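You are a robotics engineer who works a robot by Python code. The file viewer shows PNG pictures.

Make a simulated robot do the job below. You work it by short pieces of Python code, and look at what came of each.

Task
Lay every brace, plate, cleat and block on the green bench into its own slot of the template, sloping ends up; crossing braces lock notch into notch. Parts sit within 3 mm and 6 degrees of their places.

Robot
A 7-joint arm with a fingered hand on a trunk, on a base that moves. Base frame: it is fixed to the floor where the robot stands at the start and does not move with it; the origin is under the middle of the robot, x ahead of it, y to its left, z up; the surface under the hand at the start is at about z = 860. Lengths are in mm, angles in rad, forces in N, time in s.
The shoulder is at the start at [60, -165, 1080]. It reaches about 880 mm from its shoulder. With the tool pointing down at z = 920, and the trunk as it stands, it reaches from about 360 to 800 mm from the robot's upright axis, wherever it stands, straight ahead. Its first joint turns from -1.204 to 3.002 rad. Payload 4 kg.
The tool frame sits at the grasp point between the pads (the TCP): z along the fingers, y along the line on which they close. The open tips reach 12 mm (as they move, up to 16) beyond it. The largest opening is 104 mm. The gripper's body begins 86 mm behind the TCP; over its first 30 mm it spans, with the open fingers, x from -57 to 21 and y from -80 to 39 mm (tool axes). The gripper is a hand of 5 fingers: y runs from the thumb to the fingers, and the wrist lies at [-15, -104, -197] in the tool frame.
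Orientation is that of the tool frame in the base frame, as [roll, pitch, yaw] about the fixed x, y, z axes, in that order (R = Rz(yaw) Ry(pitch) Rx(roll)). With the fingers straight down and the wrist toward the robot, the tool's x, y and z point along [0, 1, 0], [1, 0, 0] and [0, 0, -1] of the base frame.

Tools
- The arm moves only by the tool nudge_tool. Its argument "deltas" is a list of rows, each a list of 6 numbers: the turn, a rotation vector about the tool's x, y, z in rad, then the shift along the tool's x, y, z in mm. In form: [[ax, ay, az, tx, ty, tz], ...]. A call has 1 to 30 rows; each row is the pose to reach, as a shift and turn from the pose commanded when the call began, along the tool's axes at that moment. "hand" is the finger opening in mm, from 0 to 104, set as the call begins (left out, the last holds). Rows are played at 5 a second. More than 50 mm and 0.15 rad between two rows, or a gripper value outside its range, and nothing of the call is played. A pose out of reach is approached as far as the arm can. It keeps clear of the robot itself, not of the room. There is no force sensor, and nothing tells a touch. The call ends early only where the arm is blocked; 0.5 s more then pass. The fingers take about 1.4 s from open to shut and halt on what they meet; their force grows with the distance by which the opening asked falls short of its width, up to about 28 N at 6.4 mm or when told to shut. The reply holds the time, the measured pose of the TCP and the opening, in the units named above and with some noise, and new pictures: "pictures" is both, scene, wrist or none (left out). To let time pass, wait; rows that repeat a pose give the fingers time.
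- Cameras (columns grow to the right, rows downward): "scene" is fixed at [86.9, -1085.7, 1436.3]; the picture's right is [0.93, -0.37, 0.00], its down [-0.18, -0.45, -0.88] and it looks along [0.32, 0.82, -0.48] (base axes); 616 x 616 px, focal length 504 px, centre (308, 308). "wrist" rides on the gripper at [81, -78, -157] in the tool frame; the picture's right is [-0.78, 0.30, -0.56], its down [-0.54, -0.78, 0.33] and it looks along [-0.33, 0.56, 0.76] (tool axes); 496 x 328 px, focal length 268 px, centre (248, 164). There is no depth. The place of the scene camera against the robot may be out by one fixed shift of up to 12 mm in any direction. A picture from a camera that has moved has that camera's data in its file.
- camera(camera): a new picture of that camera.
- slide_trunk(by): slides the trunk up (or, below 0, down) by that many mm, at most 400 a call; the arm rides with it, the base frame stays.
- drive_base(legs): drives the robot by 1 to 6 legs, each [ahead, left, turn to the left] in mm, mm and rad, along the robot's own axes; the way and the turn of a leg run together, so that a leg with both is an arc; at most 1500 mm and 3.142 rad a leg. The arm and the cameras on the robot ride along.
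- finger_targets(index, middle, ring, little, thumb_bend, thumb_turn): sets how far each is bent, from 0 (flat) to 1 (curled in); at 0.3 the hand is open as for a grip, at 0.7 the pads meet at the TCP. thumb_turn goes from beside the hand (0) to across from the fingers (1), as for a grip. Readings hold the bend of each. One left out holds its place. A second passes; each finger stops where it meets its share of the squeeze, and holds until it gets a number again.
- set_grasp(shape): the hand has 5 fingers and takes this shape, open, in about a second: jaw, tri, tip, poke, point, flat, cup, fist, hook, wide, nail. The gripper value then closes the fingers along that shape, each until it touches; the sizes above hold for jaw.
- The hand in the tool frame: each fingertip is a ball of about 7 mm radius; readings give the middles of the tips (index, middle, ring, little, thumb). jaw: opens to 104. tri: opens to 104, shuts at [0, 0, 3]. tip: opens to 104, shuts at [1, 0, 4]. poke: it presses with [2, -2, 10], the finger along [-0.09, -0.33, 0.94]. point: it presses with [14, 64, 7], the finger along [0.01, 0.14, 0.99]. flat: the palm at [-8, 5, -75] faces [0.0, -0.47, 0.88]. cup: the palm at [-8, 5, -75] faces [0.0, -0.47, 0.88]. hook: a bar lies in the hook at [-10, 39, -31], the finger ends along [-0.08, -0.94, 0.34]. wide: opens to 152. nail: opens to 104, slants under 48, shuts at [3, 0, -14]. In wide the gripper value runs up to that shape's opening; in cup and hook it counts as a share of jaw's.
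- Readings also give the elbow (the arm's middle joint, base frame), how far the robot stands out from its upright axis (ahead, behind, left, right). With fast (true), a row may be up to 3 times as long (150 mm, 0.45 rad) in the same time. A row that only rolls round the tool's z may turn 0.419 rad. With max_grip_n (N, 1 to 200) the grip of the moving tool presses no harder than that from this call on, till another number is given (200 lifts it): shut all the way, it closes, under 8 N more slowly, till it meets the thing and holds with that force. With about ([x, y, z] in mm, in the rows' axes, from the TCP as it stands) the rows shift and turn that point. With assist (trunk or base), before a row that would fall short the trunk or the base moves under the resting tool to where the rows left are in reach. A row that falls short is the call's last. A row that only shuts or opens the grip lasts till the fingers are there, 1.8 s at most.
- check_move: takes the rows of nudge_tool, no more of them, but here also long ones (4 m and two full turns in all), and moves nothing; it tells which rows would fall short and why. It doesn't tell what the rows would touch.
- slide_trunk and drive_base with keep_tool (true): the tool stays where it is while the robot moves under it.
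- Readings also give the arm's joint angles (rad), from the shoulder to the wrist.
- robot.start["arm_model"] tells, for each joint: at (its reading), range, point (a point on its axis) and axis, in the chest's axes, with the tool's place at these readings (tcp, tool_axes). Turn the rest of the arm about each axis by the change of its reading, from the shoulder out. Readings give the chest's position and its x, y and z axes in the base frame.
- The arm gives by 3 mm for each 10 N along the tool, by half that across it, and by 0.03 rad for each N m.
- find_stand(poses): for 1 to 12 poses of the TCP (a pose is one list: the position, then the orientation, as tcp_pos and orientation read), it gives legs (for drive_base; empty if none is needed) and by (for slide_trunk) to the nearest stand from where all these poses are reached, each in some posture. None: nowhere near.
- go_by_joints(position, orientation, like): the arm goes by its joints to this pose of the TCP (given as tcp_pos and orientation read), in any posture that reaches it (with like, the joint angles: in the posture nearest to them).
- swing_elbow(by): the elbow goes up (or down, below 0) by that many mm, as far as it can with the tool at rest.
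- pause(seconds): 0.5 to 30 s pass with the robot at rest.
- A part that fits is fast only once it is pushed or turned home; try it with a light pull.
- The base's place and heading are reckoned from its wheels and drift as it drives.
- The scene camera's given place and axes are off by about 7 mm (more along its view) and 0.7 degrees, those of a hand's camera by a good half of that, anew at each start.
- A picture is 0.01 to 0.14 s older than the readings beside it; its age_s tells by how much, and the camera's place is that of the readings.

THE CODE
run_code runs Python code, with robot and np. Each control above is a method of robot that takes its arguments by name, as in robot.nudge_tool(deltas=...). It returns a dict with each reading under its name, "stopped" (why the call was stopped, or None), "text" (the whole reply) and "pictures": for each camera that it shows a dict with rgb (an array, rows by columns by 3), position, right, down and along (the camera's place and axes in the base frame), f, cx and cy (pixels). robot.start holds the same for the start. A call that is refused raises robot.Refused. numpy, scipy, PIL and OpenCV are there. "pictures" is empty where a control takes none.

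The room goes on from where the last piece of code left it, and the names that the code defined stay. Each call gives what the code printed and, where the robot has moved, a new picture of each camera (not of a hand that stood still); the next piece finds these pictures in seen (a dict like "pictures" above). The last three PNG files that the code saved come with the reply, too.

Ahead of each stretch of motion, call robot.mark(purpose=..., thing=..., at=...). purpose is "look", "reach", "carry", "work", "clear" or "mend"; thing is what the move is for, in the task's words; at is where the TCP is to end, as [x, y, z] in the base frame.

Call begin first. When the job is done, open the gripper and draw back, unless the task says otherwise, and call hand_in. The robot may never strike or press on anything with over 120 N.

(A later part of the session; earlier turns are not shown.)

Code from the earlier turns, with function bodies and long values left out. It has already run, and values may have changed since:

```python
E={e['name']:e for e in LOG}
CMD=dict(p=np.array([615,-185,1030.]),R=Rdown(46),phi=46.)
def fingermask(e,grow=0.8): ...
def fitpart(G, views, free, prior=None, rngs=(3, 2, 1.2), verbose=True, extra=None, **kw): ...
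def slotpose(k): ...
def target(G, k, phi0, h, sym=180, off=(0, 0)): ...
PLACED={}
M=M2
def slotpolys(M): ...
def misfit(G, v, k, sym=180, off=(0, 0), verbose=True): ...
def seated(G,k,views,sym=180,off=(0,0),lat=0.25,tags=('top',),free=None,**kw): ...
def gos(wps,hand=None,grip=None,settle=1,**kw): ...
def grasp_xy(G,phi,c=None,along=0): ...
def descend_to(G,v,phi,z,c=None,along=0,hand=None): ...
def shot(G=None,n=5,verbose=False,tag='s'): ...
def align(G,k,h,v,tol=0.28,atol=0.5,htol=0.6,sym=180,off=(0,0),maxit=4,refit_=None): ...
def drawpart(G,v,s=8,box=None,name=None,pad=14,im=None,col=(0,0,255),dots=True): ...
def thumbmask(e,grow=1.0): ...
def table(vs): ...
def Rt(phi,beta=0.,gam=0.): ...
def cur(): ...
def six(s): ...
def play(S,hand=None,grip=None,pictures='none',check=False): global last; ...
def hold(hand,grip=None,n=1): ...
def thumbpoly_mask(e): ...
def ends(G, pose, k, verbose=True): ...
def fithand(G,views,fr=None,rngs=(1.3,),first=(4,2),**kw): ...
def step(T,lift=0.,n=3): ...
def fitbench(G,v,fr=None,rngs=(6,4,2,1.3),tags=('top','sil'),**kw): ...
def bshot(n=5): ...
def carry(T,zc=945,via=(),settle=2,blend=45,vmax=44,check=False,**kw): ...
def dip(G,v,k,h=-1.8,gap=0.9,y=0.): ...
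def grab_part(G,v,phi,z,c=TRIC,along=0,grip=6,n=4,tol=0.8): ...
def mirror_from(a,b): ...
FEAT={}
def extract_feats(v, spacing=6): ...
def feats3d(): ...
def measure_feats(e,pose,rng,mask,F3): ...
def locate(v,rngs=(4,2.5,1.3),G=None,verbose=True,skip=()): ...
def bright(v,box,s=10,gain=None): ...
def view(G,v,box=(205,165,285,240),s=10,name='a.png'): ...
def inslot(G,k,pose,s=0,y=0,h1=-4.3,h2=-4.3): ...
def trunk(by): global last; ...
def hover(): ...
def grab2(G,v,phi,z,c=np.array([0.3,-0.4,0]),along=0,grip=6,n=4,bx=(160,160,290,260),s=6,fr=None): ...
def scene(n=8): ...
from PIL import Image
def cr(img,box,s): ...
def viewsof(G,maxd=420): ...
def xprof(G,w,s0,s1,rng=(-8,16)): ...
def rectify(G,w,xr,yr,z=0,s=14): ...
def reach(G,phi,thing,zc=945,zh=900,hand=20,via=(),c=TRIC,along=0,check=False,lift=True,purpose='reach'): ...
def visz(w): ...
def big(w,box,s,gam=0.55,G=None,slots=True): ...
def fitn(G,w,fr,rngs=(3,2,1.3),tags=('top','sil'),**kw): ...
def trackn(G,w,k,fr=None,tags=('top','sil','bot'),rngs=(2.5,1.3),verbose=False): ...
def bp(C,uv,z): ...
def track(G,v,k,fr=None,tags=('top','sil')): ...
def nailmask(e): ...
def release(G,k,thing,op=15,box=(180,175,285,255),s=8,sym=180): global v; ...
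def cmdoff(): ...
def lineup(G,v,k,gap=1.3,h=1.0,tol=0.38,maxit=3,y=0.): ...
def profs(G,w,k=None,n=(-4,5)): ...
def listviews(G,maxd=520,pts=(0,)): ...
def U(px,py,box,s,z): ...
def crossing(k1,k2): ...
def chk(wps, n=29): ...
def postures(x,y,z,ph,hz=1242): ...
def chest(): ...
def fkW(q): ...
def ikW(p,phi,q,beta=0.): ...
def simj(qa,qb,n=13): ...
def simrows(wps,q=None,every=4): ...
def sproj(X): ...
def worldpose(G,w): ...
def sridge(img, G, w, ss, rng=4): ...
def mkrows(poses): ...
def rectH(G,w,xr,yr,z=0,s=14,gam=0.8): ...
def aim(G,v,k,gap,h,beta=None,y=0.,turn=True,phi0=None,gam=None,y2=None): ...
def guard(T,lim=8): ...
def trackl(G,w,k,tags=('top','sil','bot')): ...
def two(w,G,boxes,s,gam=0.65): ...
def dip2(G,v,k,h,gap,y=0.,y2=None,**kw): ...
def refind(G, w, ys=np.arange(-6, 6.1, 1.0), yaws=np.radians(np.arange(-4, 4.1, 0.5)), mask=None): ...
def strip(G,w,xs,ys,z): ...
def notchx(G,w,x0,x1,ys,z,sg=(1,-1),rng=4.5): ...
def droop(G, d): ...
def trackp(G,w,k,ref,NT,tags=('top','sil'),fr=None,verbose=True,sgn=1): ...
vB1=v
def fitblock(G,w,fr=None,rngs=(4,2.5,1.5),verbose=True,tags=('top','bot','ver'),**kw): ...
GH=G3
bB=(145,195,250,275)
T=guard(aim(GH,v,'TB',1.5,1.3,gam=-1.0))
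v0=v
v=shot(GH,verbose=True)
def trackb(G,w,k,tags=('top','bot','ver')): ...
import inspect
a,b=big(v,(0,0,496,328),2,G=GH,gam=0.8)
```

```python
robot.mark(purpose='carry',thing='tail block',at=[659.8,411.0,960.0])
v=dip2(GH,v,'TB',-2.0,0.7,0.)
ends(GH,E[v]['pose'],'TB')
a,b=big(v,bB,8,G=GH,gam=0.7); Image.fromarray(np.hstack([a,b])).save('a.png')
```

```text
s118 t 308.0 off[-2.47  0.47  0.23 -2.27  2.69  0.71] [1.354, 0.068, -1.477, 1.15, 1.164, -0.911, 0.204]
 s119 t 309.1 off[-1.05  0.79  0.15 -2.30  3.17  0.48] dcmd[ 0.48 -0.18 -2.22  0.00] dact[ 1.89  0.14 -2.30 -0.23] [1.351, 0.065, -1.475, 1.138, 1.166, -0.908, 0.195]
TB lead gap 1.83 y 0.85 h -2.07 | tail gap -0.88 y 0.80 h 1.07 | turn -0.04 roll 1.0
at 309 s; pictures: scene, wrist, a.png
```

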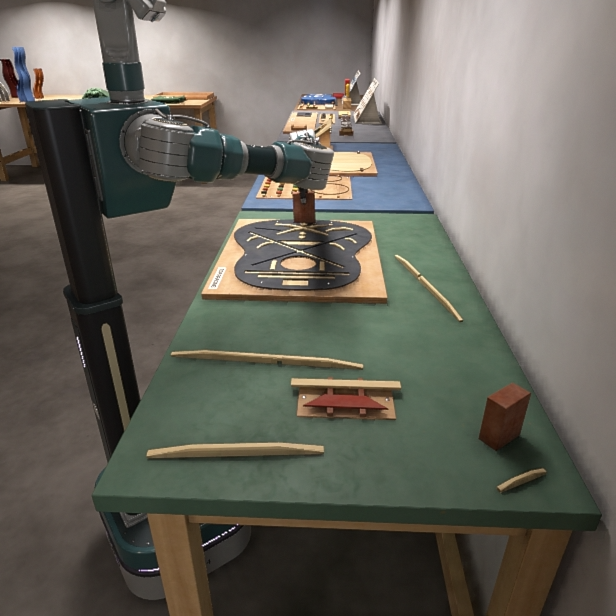

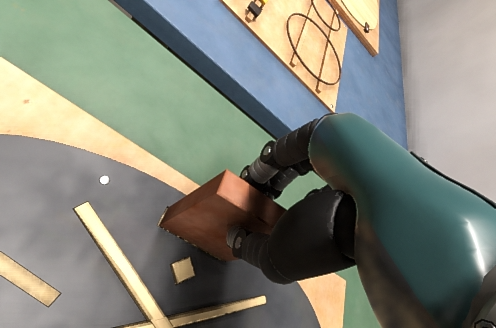

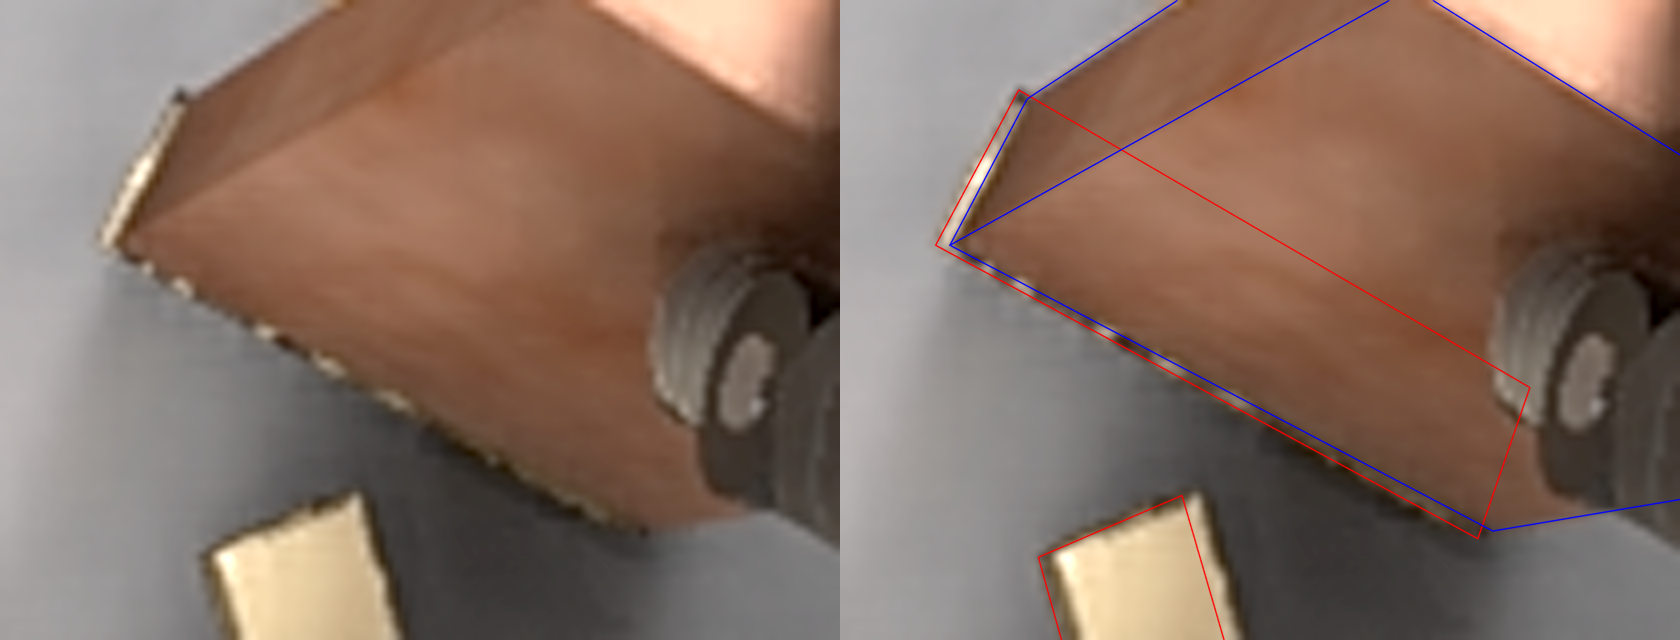

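```python
bx=(195,160,275,220)
A=[big(w,bx,7,G=GH,gam=0.8) for w in('s117','s118','s119')]
Image.fromarray(np.vstack([np.hstack([a[0] for a in A]),np.hstack([a[1] for a in A])])).save('a.png')
for w in('s117','s118','s119'):
    G=dict(GH); fitblock(G,w,fr=dict(x=2,y=2,z=3,yaw=.03,pit=.03,rol=.04),rngs=(2.5,1.5),tags=('top','ver'),verbose=False)
    print(w,[round(float(G[k]),2) for k in('x','y','z')],np.round(np.degrees([G['yaw'],G['pit'],G['rol']]),2)); ends(G,E[w]['pose'],'TB')
bx=(150,195,200,245)
A=[big(w,bx,11,G=GH,gam=0.7) for w in('s117','s118','s119')]
Image.fromarray(np.vstack([np.hstack([a[0] for a in A]),np.hstack([a[1] for a in A])])).save('b.png')
```

```text
s117 [-0.48, -1.69, 78.84] [179.6    0.47  -1.93]
TB lead gap 0.21 y -2.52 h 5.72 | tail gap 0.79 y -0.27 h 9.00 | turn 1.79 roll 1.7
s118 [-0.4, -1.93, 78.61] [179.52   0.47  -1.98]
TB lead gap 0.41 y 0.20 h -0.73 | tail gap 0.54 y 0.24 h 2.34 | turn 0.03 roll 1.1
s119 [-0.24, -2.18, 78.2] [179.36   0.48  -1.96]
TB lead gap 1.87 y 0.93 h -2.60 | tail gap -0.92 y 0.75 h 0.41 | turn -0.14 roll 1.1
at 309 s; pictures: a.png, b.png
```

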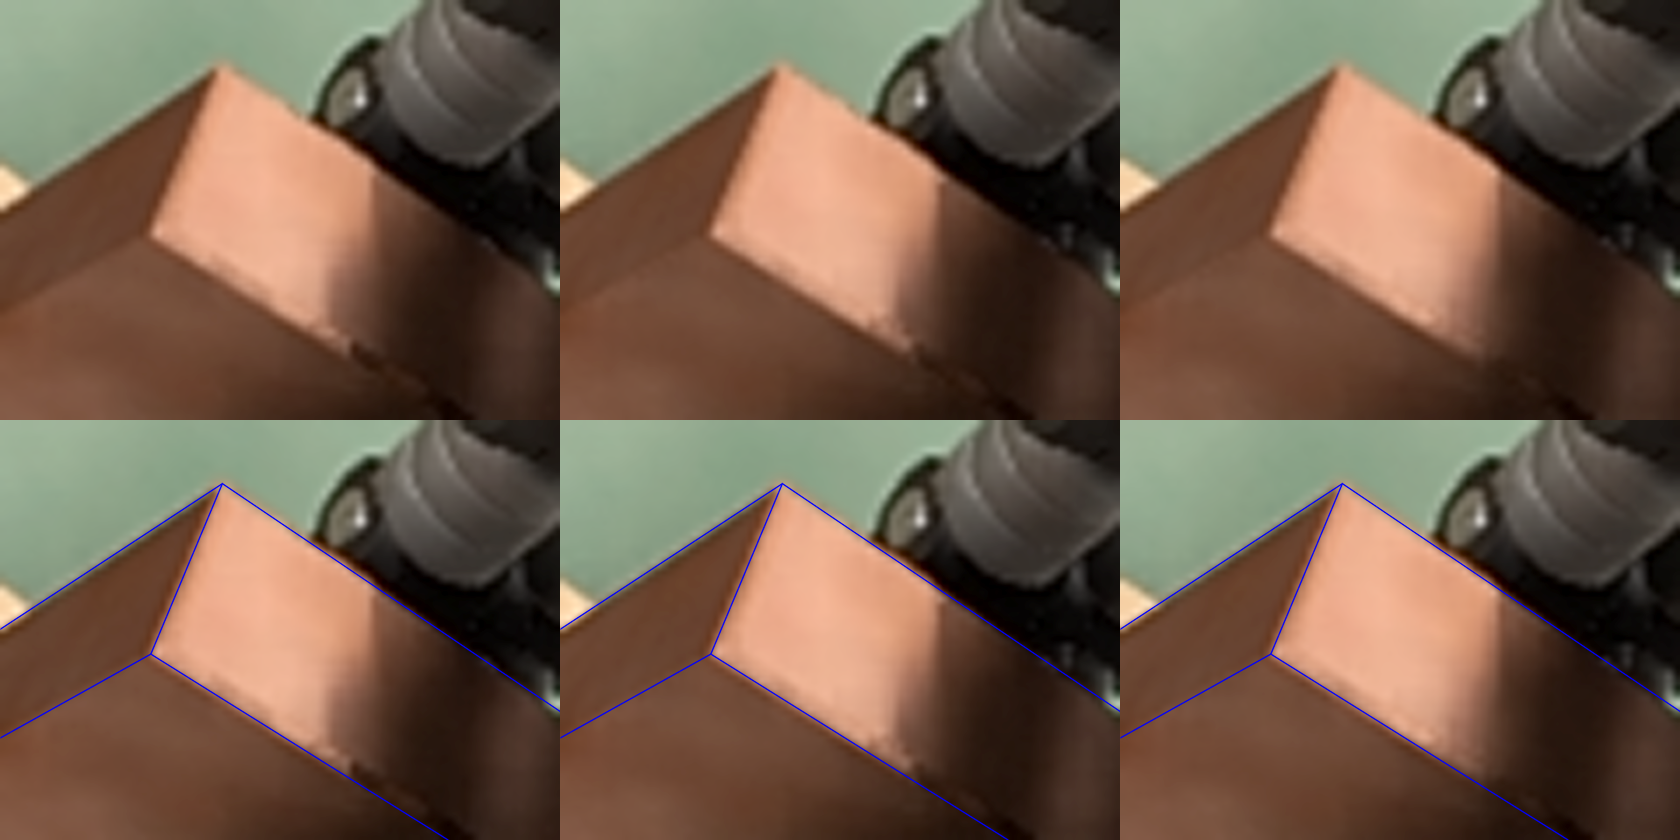

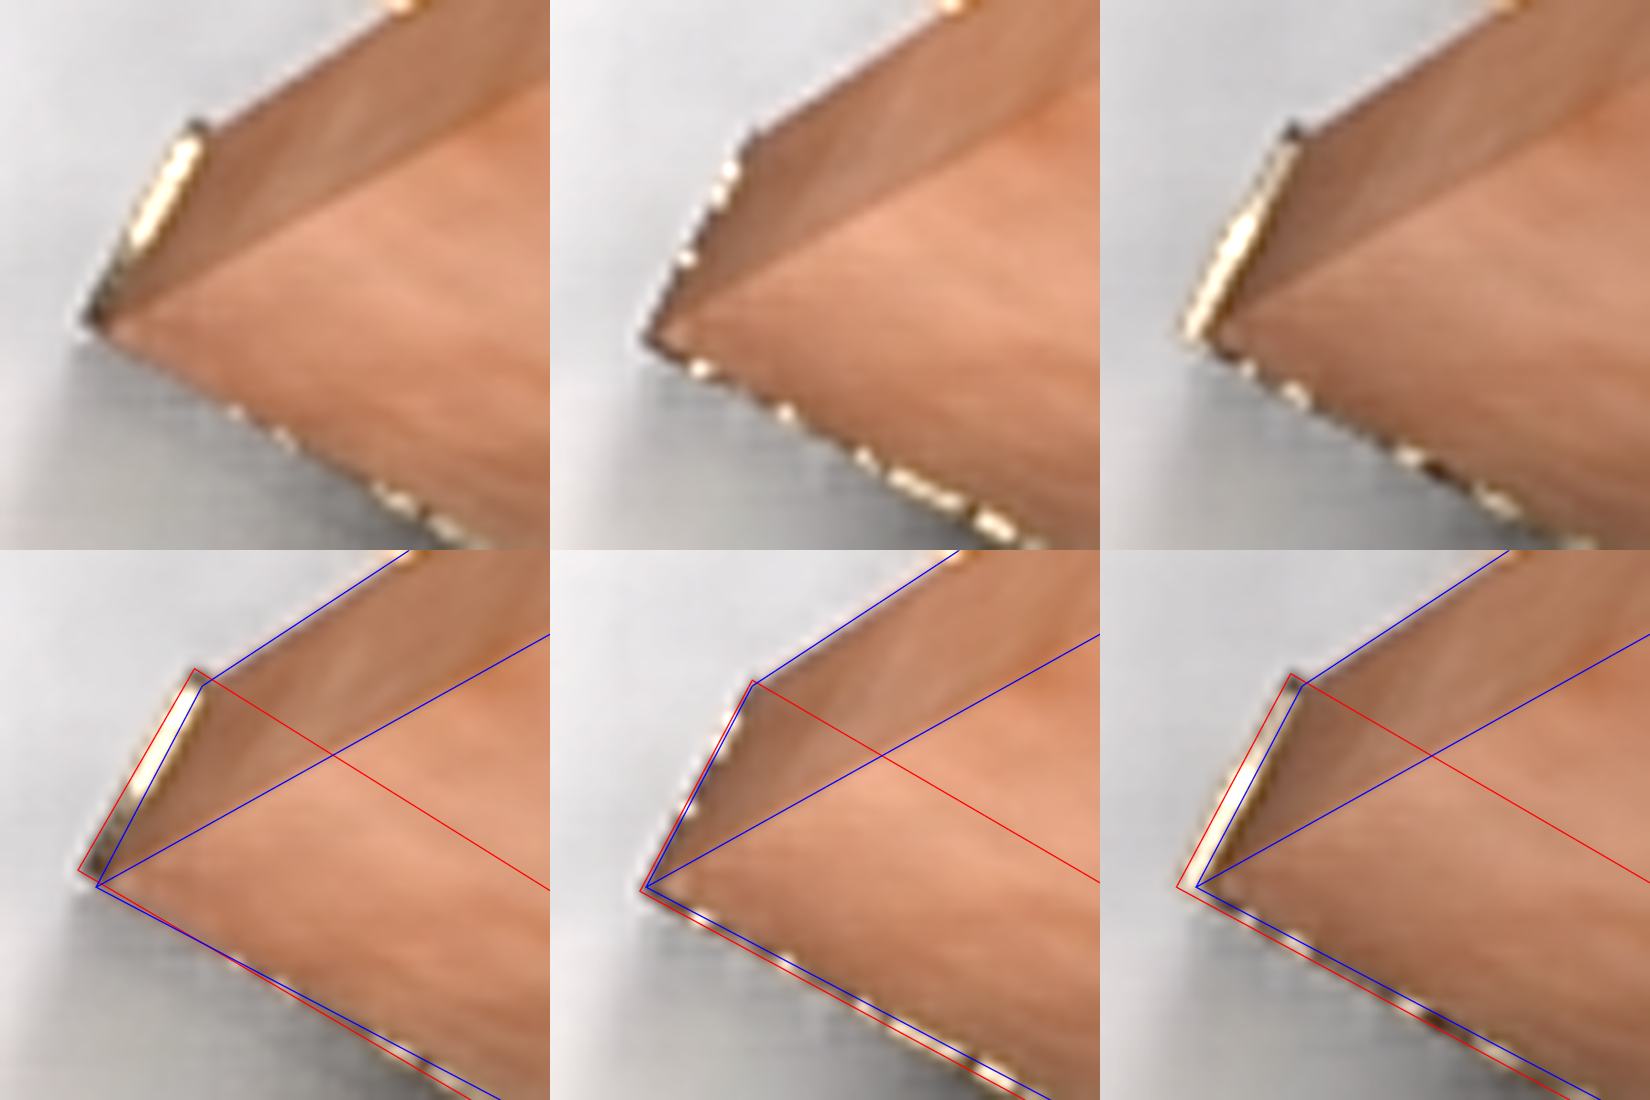

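```python
T=guard(aim(GH,v,'TB',0.6,-3.2,y=0.1,turn=False)); T0=cur(); print(T-T0)
A=T.copy(); A[2]=T0[2]
play([A,A,(A+T)/2,T,T]); v0=v; v=shot(GH); table([v0,v]); ends(GH,E[v]['pose'],'TB')
a,b=big(v,bB,8,G=GH,gam=0.7); Image.fromarray(np.hstack([a,b])).save('a.png')
bx=(195,160,275,220)
A=[big(w,bx,7,G=GH,gam=0.8) for w in(v0,v)]
Image.fromarray(np.hstack([a[1] for a in A])).save('b.png')
```

```text
[-1.4323422  -0.18549333 -1.13306864  0.          0.          0.        ]
 s119 t 309.1 off[-1.05  0.79  0.15 -2.30  3.17  0.48] [1.351, 0.065, -1.475, 1.138, 1.166, -0.908, 0.195]
 s120 t 310.3 off[-1.83  1.04 -0.56 -1.44  3.14  0.31] dcmd[-1.43 -0.19 -1.13  0.00] dact[-2.21  0.06 -1.84 -0.17] [1.347, 0.066, -1.478, 1.147, 1.159, -0.906, 0.204]
TB lead gap -0.24 y 0.08 h -3.89 | tail gap 1.19 y 0.02 h -0.78 | turn -0.05 roll 0.9
at 310 s; pictures: scene, wrist, a.png, b.png
```

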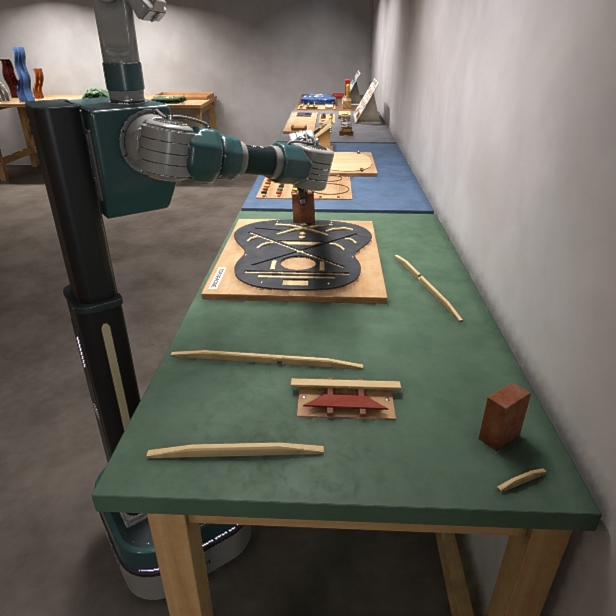

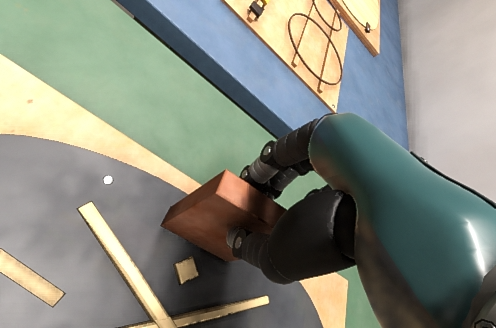

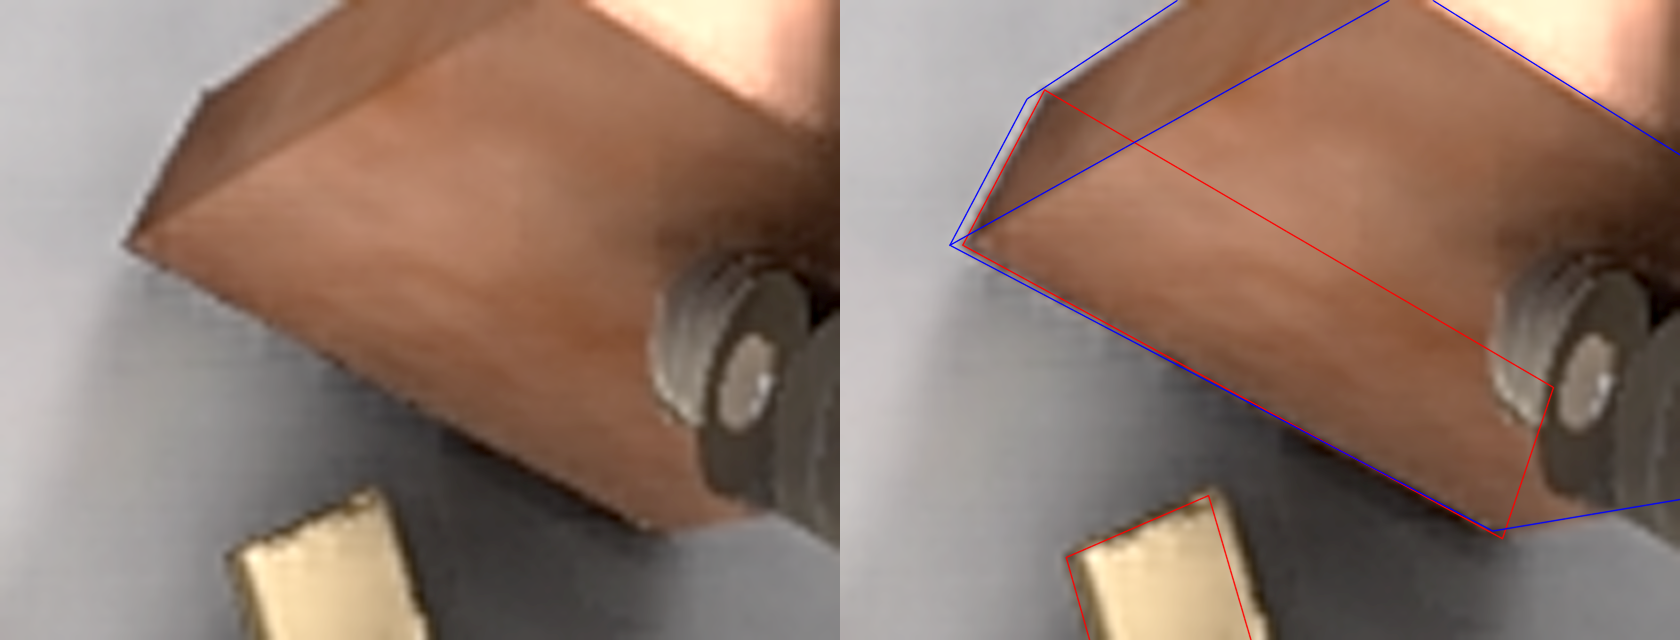

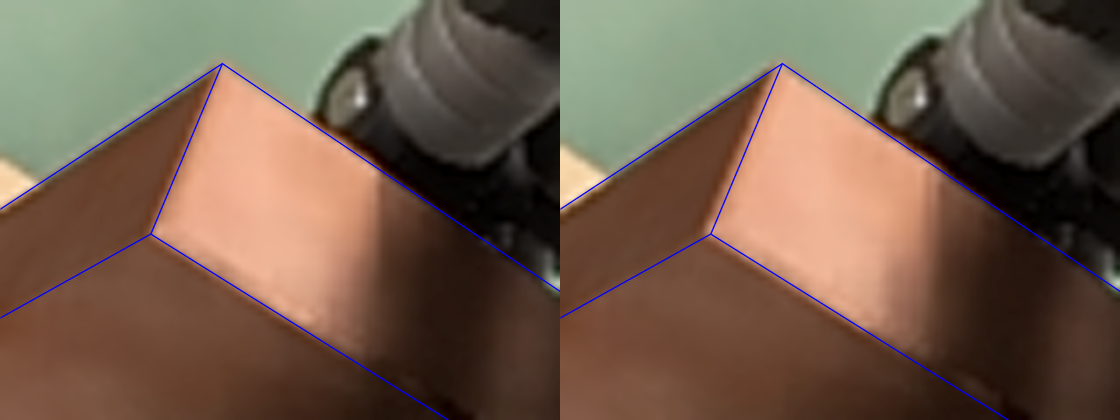

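```python
T=guard(aim(GH,v,'TB',0.2,-3.7,beta=0.6,y=0.0,turn=False,gam=-0.3)); T0=cur(); print(T-T0)
play([T0+(T-T0)*0.35,T0+(T-T0)*0.7,T,T]); v0=v; v=shot(GH); table([v0,v]); ends(GH,E[v]['pose'],'TB')
a,b=big(v,bB,8,G=GH,gam=0.7); Image.fromarray(np.hstack([a,b])).save('a.png')
A=[big(w,bx,7,G=GH,gam=0.8) for w in(v0,v)]
Image.fromarray(np.hstack([a[1] for a in A])).save('b.png')
```

```text
[ 3.75600168 -0.70044022 -1.22241634  0.         -2.4         0.7       ]
 s120 t 310.3 off[-1.83  1.04 -0.56 -1.44  3.14  0.31] [1.347, 0.066, -1.478, 1.147, 1.159, -0.906, 0.204]
 s121 t 311.2 off[-0.57  0.22 -0.02 -2.00 -2.28  0.82] dcmd[ 3.76 -0.70 -1.22 -0.38] dact[ 5.01 -1.52 -0.69  0.05] [1.342, 0.059, -1.454, 1.1, 1.216, -0.913, 0.145]
TB lead gap 2.08 y -0.12 h -3.35 | tail gap -1.19 y -0.16 h -2.87 | turn -0.03 roll 1.6
at 311 s; pictures: scene, wrist, a.png, b.png
```

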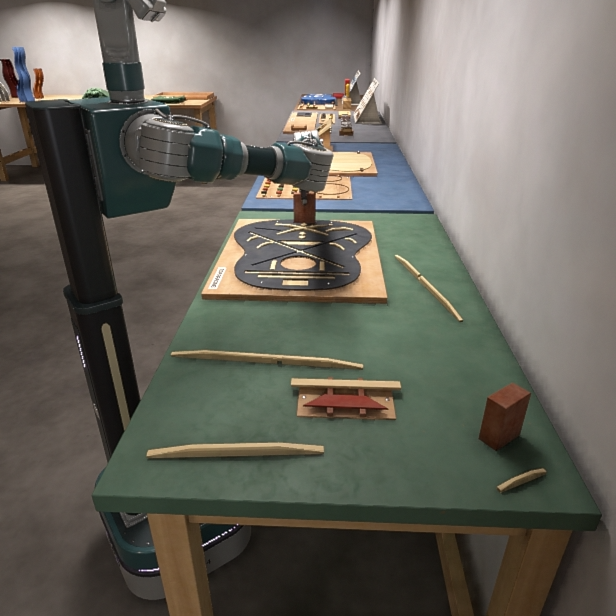

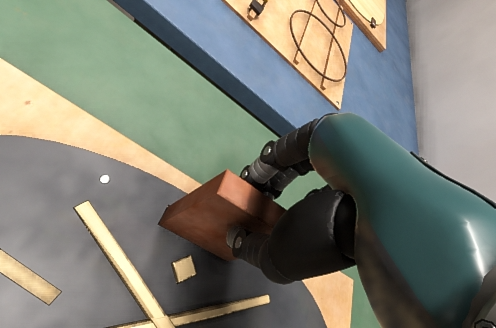

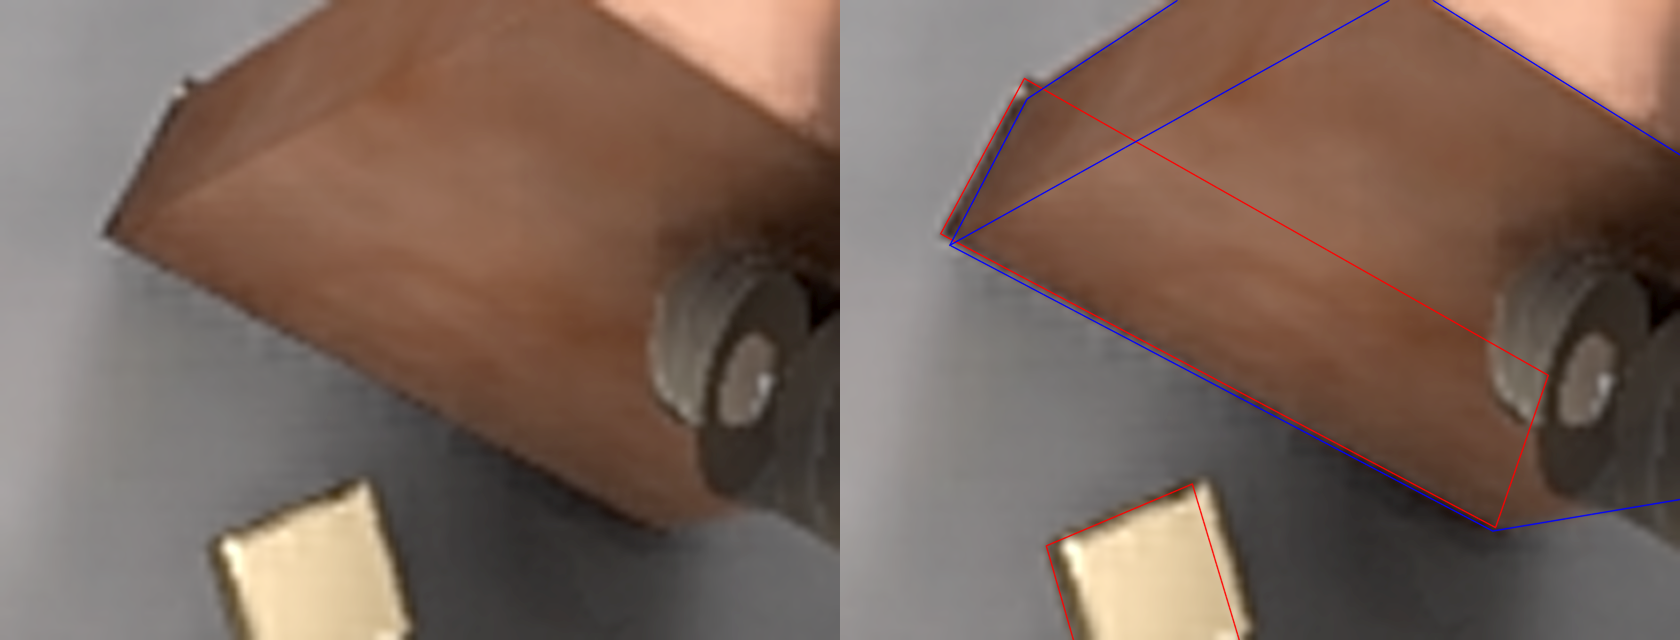

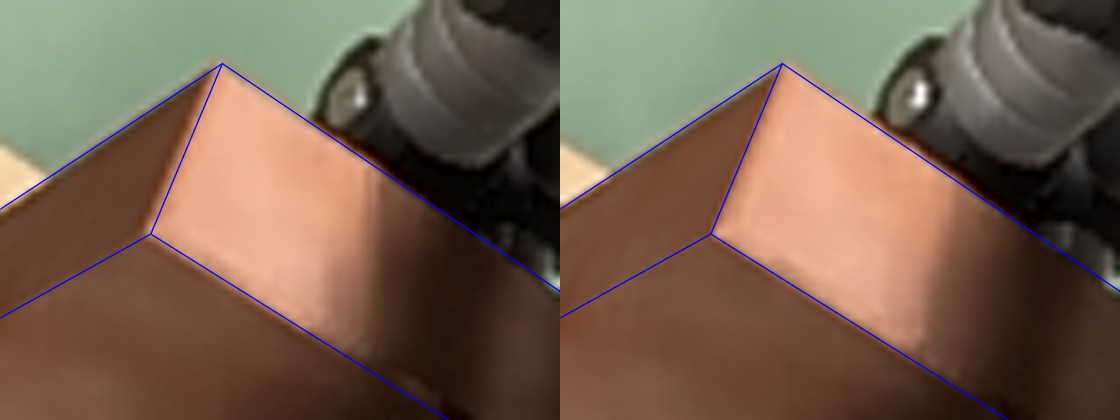

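```python
robot.mark(purpose='clear',thing='tail block',at=list(map(float,CMD['p'])))
r=hold(32); v=shot(GH)
mk=thumbmask(E[v])&fingermask(E[v])
H=seated(GH,'TB',[v],tags=('top','ver'),chunk=5,mask=mk,thr=4,rngs=(3,2,1.5),free=dict(pit=.02,rol=.02)); ends(H,E[v]['pose'],'TB')
a,b=big(v,(145,155,295,275),6,G=H,gam=0.7); Image.fromarray(np.hstack([a,b])).save('a.png')
```

```text
t 312.9 open 32.0 tips [[8.7, 23.2, 3.9], [-8.6, 23.5, 3.9], [0.4, -23.4, 3.9]]
n 54 med 0.07 out 3 | x 661.31(0.20) y 408.44(0.16) z 879.54(0.70) yaw -23.89(0.28)deg pit 0.36(0.15)deg rol -0.48(0.21)deg
TB off along 0.40 across -0.15 height -6.40 turn 0.15 deg; pitch -0.36 roll -0.48 world [ 0.31 -0.3  -6.4 ]
TB lead gap 0.85 y -0.25 h -6.17 | tail gap 0.04 y -0.06 h -6.62 | turn 0.15 roll 0.5
at 313 s; pictures: scene, wrist, a.png
```

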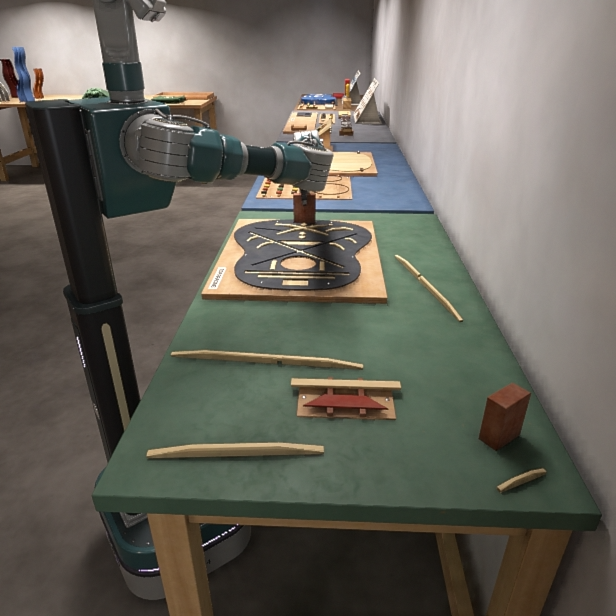

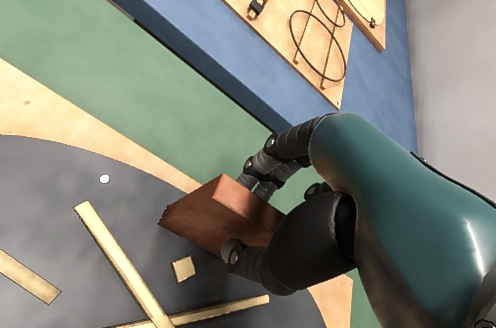

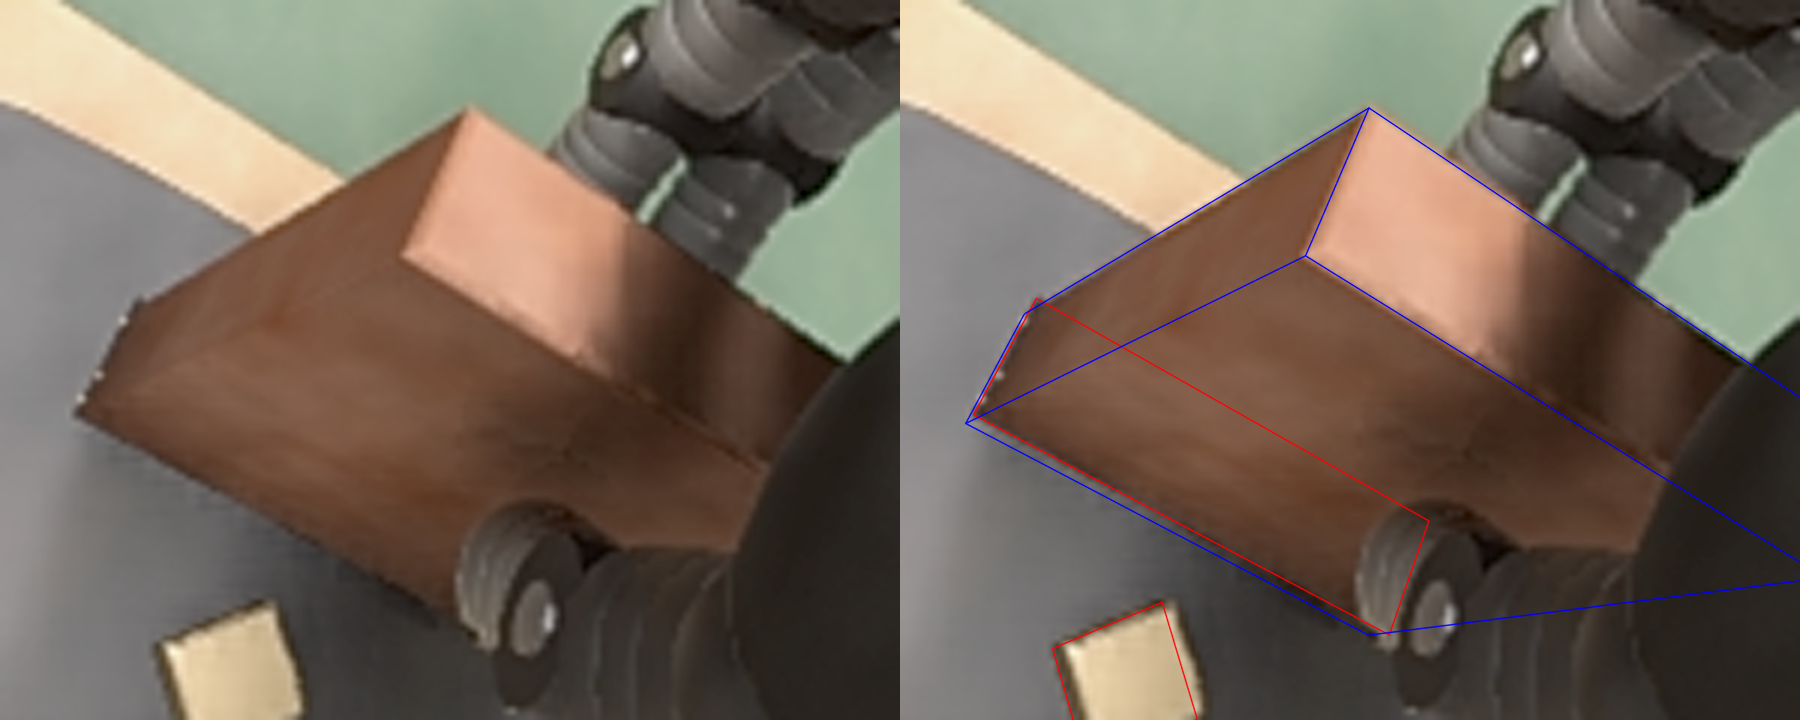

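```python
print(type(PLACED), list(PLACED) if isinstance(PLACED,(dict,list,set)) else PLACED)
if isinstance(PLACED,dict): PLACED['TB']=H
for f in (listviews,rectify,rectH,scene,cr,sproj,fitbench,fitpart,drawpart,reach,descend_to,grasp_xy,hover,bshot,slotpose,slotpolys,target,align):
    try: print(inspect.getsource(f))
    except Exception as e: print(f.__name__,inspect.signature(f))
print(vB1)
```

```text
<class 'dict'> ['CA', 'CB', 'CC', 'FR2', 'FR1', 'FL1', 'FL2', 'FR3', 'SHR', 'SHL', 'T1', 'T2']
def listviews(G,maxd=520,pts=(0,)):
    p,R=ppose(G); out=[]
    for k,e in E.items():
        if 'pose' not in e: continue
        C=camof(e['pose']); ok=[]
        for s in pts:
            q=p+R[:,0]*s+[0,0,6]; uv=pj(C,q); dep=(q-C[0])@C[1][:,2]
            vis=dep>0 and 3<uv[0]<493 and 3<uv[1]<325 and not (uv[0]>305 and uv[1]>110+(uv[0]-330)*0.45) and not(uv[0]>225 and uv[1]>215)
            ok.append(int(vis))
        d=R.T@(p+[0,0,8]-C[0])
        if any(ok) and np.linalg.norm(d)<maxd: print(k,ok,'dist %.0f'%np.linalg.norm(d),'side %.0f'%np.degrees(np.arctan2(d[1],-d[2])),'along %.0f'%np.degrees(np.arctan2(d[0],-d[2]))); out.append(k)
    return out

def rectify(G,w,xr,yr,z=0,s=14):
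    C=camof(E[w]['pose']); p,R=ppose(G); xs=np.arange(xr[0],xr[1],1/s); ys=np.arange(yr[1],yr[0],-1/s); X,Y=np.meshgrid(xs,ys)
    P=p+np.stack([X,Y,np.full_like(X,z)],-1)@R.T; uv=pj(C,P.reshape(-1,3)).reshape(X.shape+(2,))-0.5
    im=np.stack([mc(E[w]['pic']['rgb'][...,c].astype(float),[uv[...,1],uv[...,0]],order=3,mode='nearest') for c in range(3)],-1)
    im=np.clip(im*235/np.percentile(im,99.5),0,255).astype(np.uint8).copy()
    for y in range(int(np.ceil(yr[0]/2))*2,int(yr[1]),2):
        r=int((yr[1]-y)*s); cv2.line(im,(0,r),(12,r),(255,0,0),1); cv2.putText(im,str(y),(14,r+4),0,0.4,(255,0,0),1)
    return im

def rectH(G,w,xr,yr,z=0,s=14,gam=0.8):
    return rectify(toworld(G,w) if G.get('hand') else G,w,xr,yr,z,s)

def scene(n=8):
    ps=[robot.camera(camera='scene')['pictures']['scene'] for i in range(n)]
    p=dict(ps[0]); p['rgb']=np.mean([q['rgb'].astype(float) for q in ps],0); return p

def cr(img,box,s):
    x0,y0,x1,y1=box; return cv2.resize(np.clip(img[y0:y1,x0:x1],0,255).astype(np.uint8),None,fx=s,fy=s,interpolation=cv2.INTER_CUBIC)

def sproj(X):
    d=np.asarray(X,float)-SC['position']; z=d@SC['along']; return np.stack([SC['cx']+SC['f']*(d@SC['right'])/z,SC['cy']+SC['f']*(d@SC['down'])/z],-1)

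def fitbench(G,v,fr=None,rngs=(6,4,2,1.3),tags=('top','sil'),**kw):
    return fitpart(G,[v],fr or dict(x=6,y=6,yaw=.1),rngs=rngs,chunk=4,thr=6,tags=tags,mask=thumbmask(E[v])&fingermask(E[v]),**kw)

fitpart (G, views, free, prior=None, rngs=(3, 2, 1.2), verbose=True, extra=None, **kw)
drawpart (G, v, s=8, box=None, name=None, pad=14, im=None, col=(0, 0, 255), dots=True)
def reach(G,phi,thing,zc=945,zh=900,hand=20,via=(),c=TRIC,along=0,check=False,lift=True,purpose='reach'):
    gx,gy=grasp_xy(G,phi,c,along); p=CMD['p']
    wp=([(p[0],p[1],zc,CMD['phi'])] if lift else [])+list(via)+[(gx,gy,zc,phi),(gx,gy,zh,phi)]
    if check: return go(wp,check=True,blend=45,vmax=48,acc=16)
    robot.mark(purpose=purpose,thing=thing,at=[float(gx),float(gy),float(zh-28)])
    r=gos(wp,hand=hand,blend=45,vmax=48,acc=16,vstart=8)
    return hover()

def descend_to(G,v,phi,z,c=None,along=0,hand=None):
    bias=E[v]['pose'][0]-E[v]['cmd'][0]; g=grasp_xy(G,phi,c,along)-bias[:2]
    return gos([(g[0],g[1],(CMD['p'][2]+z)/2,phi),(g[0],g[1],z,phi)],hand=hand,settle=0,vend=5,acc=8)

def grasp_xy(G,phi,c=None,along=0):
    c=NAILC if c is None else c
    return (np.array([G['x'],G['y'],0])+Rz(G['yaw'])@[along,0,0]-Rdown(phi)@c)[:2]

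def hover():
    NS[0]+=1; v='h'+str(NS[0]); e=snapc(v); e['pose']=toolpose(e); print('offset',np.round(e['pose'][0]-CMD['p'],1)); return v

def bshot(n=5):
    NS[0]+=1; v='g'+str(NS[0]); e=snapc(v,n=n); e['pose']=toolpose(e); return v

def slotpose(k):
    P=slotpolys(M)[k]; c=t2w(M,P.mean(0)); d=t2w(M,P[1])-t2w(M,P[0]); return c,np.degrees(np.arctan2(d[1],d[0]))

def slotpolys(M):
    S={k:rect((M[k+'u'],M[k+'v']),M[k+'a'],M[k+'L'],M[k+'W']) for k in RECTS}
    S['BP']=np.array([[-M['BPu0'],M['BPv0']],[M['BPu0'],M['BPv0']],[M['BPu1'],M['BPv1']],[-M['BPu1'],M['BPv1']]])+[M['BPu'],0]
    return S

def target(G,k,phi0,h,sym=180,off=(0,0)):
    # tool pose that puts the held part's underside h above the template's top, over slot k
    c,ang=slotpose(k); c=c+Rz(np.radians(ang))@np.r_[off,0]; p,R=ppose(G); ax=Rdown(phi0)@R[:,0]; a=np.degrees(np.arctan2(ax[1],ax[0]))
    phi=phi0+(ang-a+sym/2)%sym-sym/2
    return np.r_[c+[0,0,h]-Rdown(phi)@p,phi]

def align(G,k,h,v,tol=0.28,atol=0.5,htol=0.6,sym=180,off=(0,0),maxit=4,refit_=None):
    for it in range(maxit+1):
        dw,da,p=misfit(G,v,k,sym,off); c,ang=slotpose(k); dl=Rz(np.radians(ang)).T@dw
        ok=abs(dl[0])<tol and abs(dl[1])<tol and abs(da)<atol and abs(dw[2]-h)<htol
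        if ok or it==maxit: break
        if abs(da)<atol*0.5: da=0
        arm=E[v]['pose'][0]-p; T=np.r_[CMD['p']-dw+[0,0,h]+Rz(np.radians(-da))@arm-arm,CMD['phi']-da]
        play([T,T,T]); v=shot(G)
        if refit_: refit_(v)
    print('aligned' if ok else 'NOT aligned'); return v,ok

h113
at 313 s; pictures: none, as the robot has not moved
```

```python
GR=dict(x=410.,y=-450.,z=875.,yaw=np.radians(-24),L=200,W=19,H=3)
L_=listviews(GR,maxd=700,pts=(-80,0,80))
sc=scene(8); Image.fromarray(cr(sc['rgb'],(280,365,415,430),12)).save('a.png')
Image.fromarray(np.vstack([cr(E[k]['pic']['rgb'],(0,0,496,328),2) for k in ('h113',L_[-1])])).save('b.png')
```

```text
W0 [1, 1, 1] dist 467 side -8 along 24
C3a [0, 0, 1] dist 206 side 36 along 22
h83 [0, 1, 1] dist 208 side 42 along 4
g84 [0, 0, 1] dist 185 side 48 along 4
g85 [0, 0, 1] dist 184 side 47 along 4
g86 [0, 1, 1] dist 192 side 44 along 4
h113 [1, 1, 0] dist 305 side 33 along 17
g114 [1, 1, 1] dist 271 side 37 along 21
g115 [1, 1, 1] dist 271 side 37 along 21
g116 [1, 1, 1] dist 284 side 35 along 19
at 313 s; pictures: a.png, b.png
```

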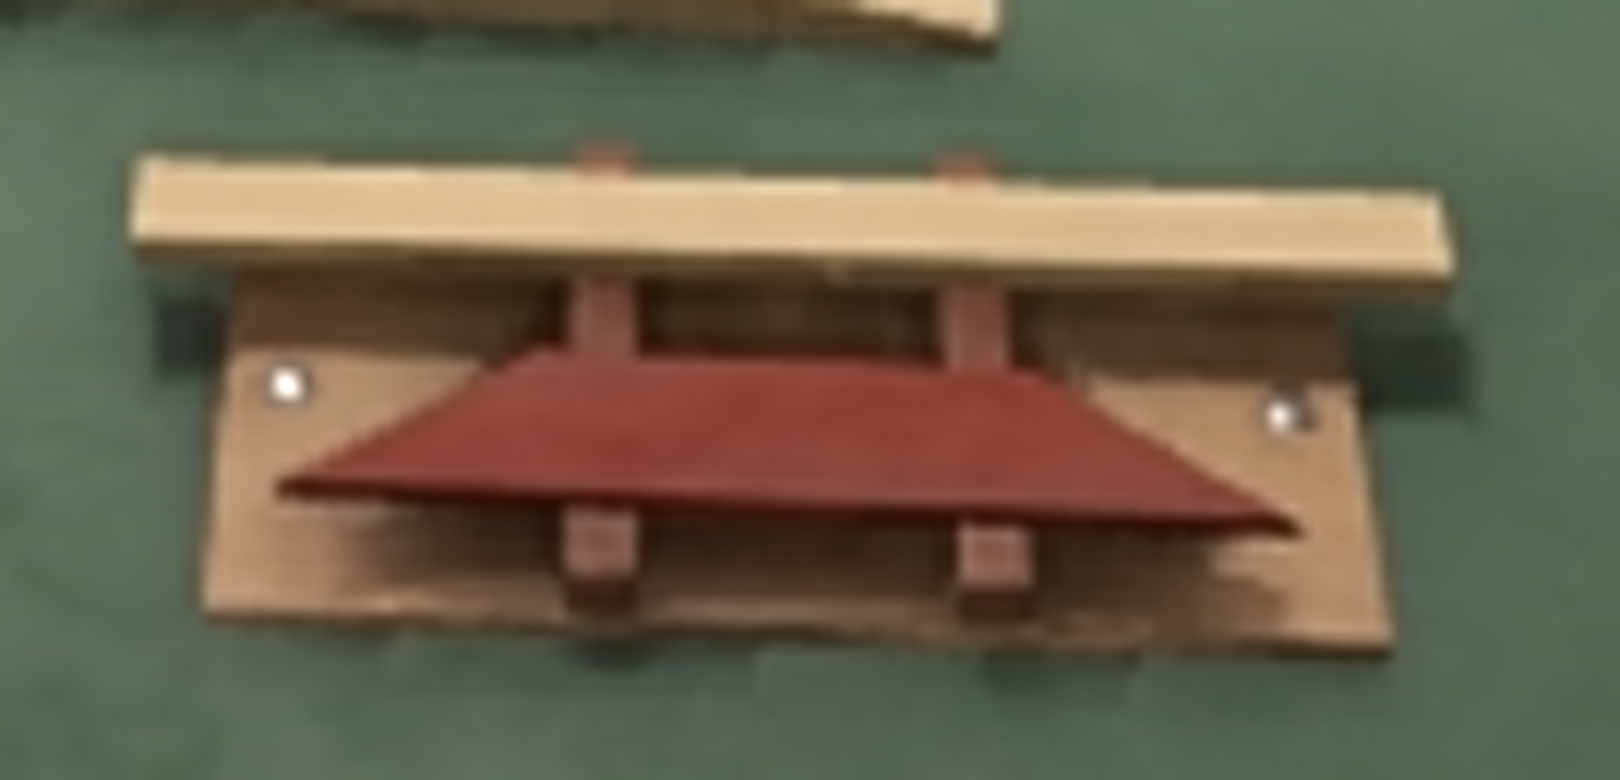

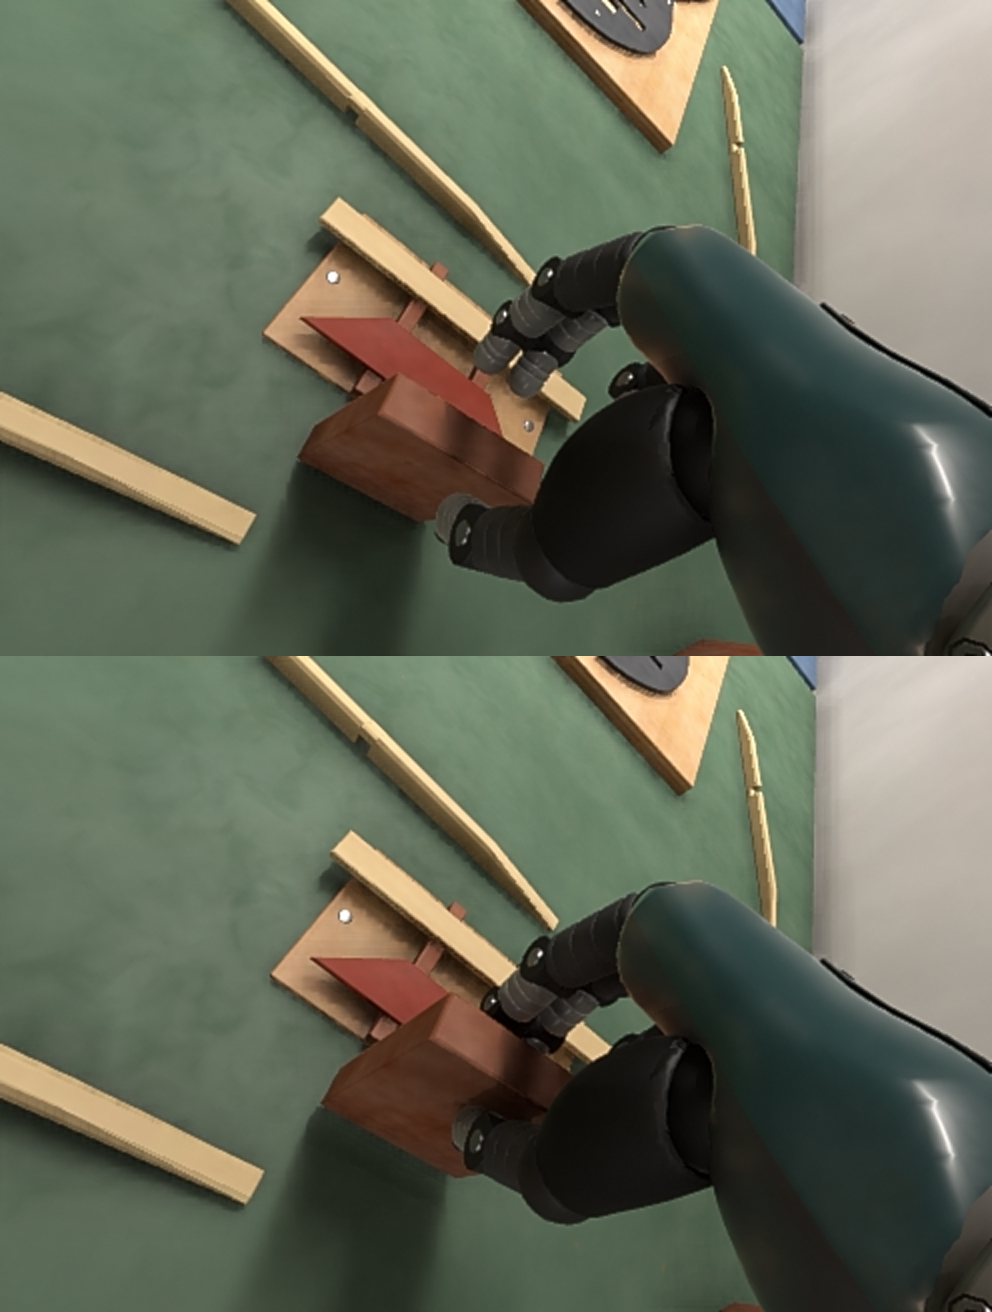

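```python
Image.fromarray(np.vstack([np.hstack([cr(E[k]['pic']['rgb'],(0,0,496,328),2) for k in kk]) for kk in (('W0','h83'),('g86','C3a'))])).save('b.png')
import types
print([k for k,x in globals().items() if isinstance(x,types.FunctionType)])
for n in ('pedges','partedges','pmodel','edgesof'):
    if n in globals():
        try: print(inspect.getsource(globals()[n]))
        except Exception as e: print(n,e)
print({k:round(float(M[k]),2) for k in M if k.startswith('BP') or k.startswith('POP') or k.startswith('TR') or k.startswith('NB')})
```

```text
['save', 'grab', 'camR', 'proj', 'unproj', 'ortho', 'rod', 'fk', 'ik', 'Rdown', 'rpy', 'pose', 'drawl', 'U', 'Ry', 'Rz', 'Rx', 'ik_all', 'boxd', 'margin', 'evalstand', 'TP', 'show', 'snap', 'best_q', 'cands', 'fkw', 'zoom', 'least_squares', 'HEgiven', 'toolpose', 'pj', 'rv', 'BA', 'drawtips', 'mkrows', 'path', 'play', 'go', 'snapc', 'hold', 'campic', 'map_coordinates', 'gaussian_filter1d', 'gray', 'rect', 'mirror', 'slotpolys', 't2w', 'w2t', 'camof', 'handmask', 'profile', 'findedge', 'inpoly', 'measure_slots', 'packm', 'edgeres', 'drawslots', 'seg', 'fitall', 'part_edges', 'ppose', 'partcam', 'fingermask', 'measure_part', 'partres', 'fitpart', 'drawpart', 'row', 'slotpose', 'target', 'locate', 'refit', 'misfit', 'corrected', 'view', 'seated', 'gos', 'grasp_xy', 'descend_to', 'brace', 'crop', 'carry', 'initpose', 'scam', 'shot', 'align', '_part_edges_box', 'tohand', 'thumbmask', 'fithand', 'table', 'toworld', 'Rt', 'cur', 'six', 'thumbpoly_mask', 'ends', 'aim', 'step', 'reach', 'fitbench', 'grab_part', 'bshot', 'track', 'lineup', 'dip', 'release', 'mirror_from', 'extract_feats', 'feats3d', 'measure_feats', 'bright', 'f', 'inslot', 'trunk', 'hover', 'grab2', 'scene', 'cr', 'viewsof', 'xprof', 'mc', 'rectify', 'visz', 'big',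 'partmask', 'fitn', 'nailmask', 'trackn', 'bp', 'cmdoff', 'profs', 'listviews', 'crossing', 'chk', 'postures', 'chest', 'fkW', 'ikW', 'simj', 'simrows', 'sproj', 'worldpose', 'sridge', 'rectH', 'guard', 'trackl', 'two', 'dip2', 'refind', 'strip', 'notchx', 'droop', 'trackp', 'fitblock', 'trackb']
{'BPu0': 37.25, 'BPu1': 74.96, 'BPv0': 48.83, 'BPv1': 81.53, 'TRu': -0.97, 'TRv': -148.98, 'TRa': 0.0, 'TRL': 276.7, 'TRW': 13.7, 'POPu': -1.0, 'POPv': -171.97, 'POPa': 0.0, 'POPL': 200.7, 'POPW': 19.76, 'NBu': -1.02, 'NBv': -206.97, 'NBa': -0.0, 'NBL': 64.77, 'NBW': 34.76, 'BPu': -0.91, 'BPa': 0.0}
at 313 s; pictures: b.png
```

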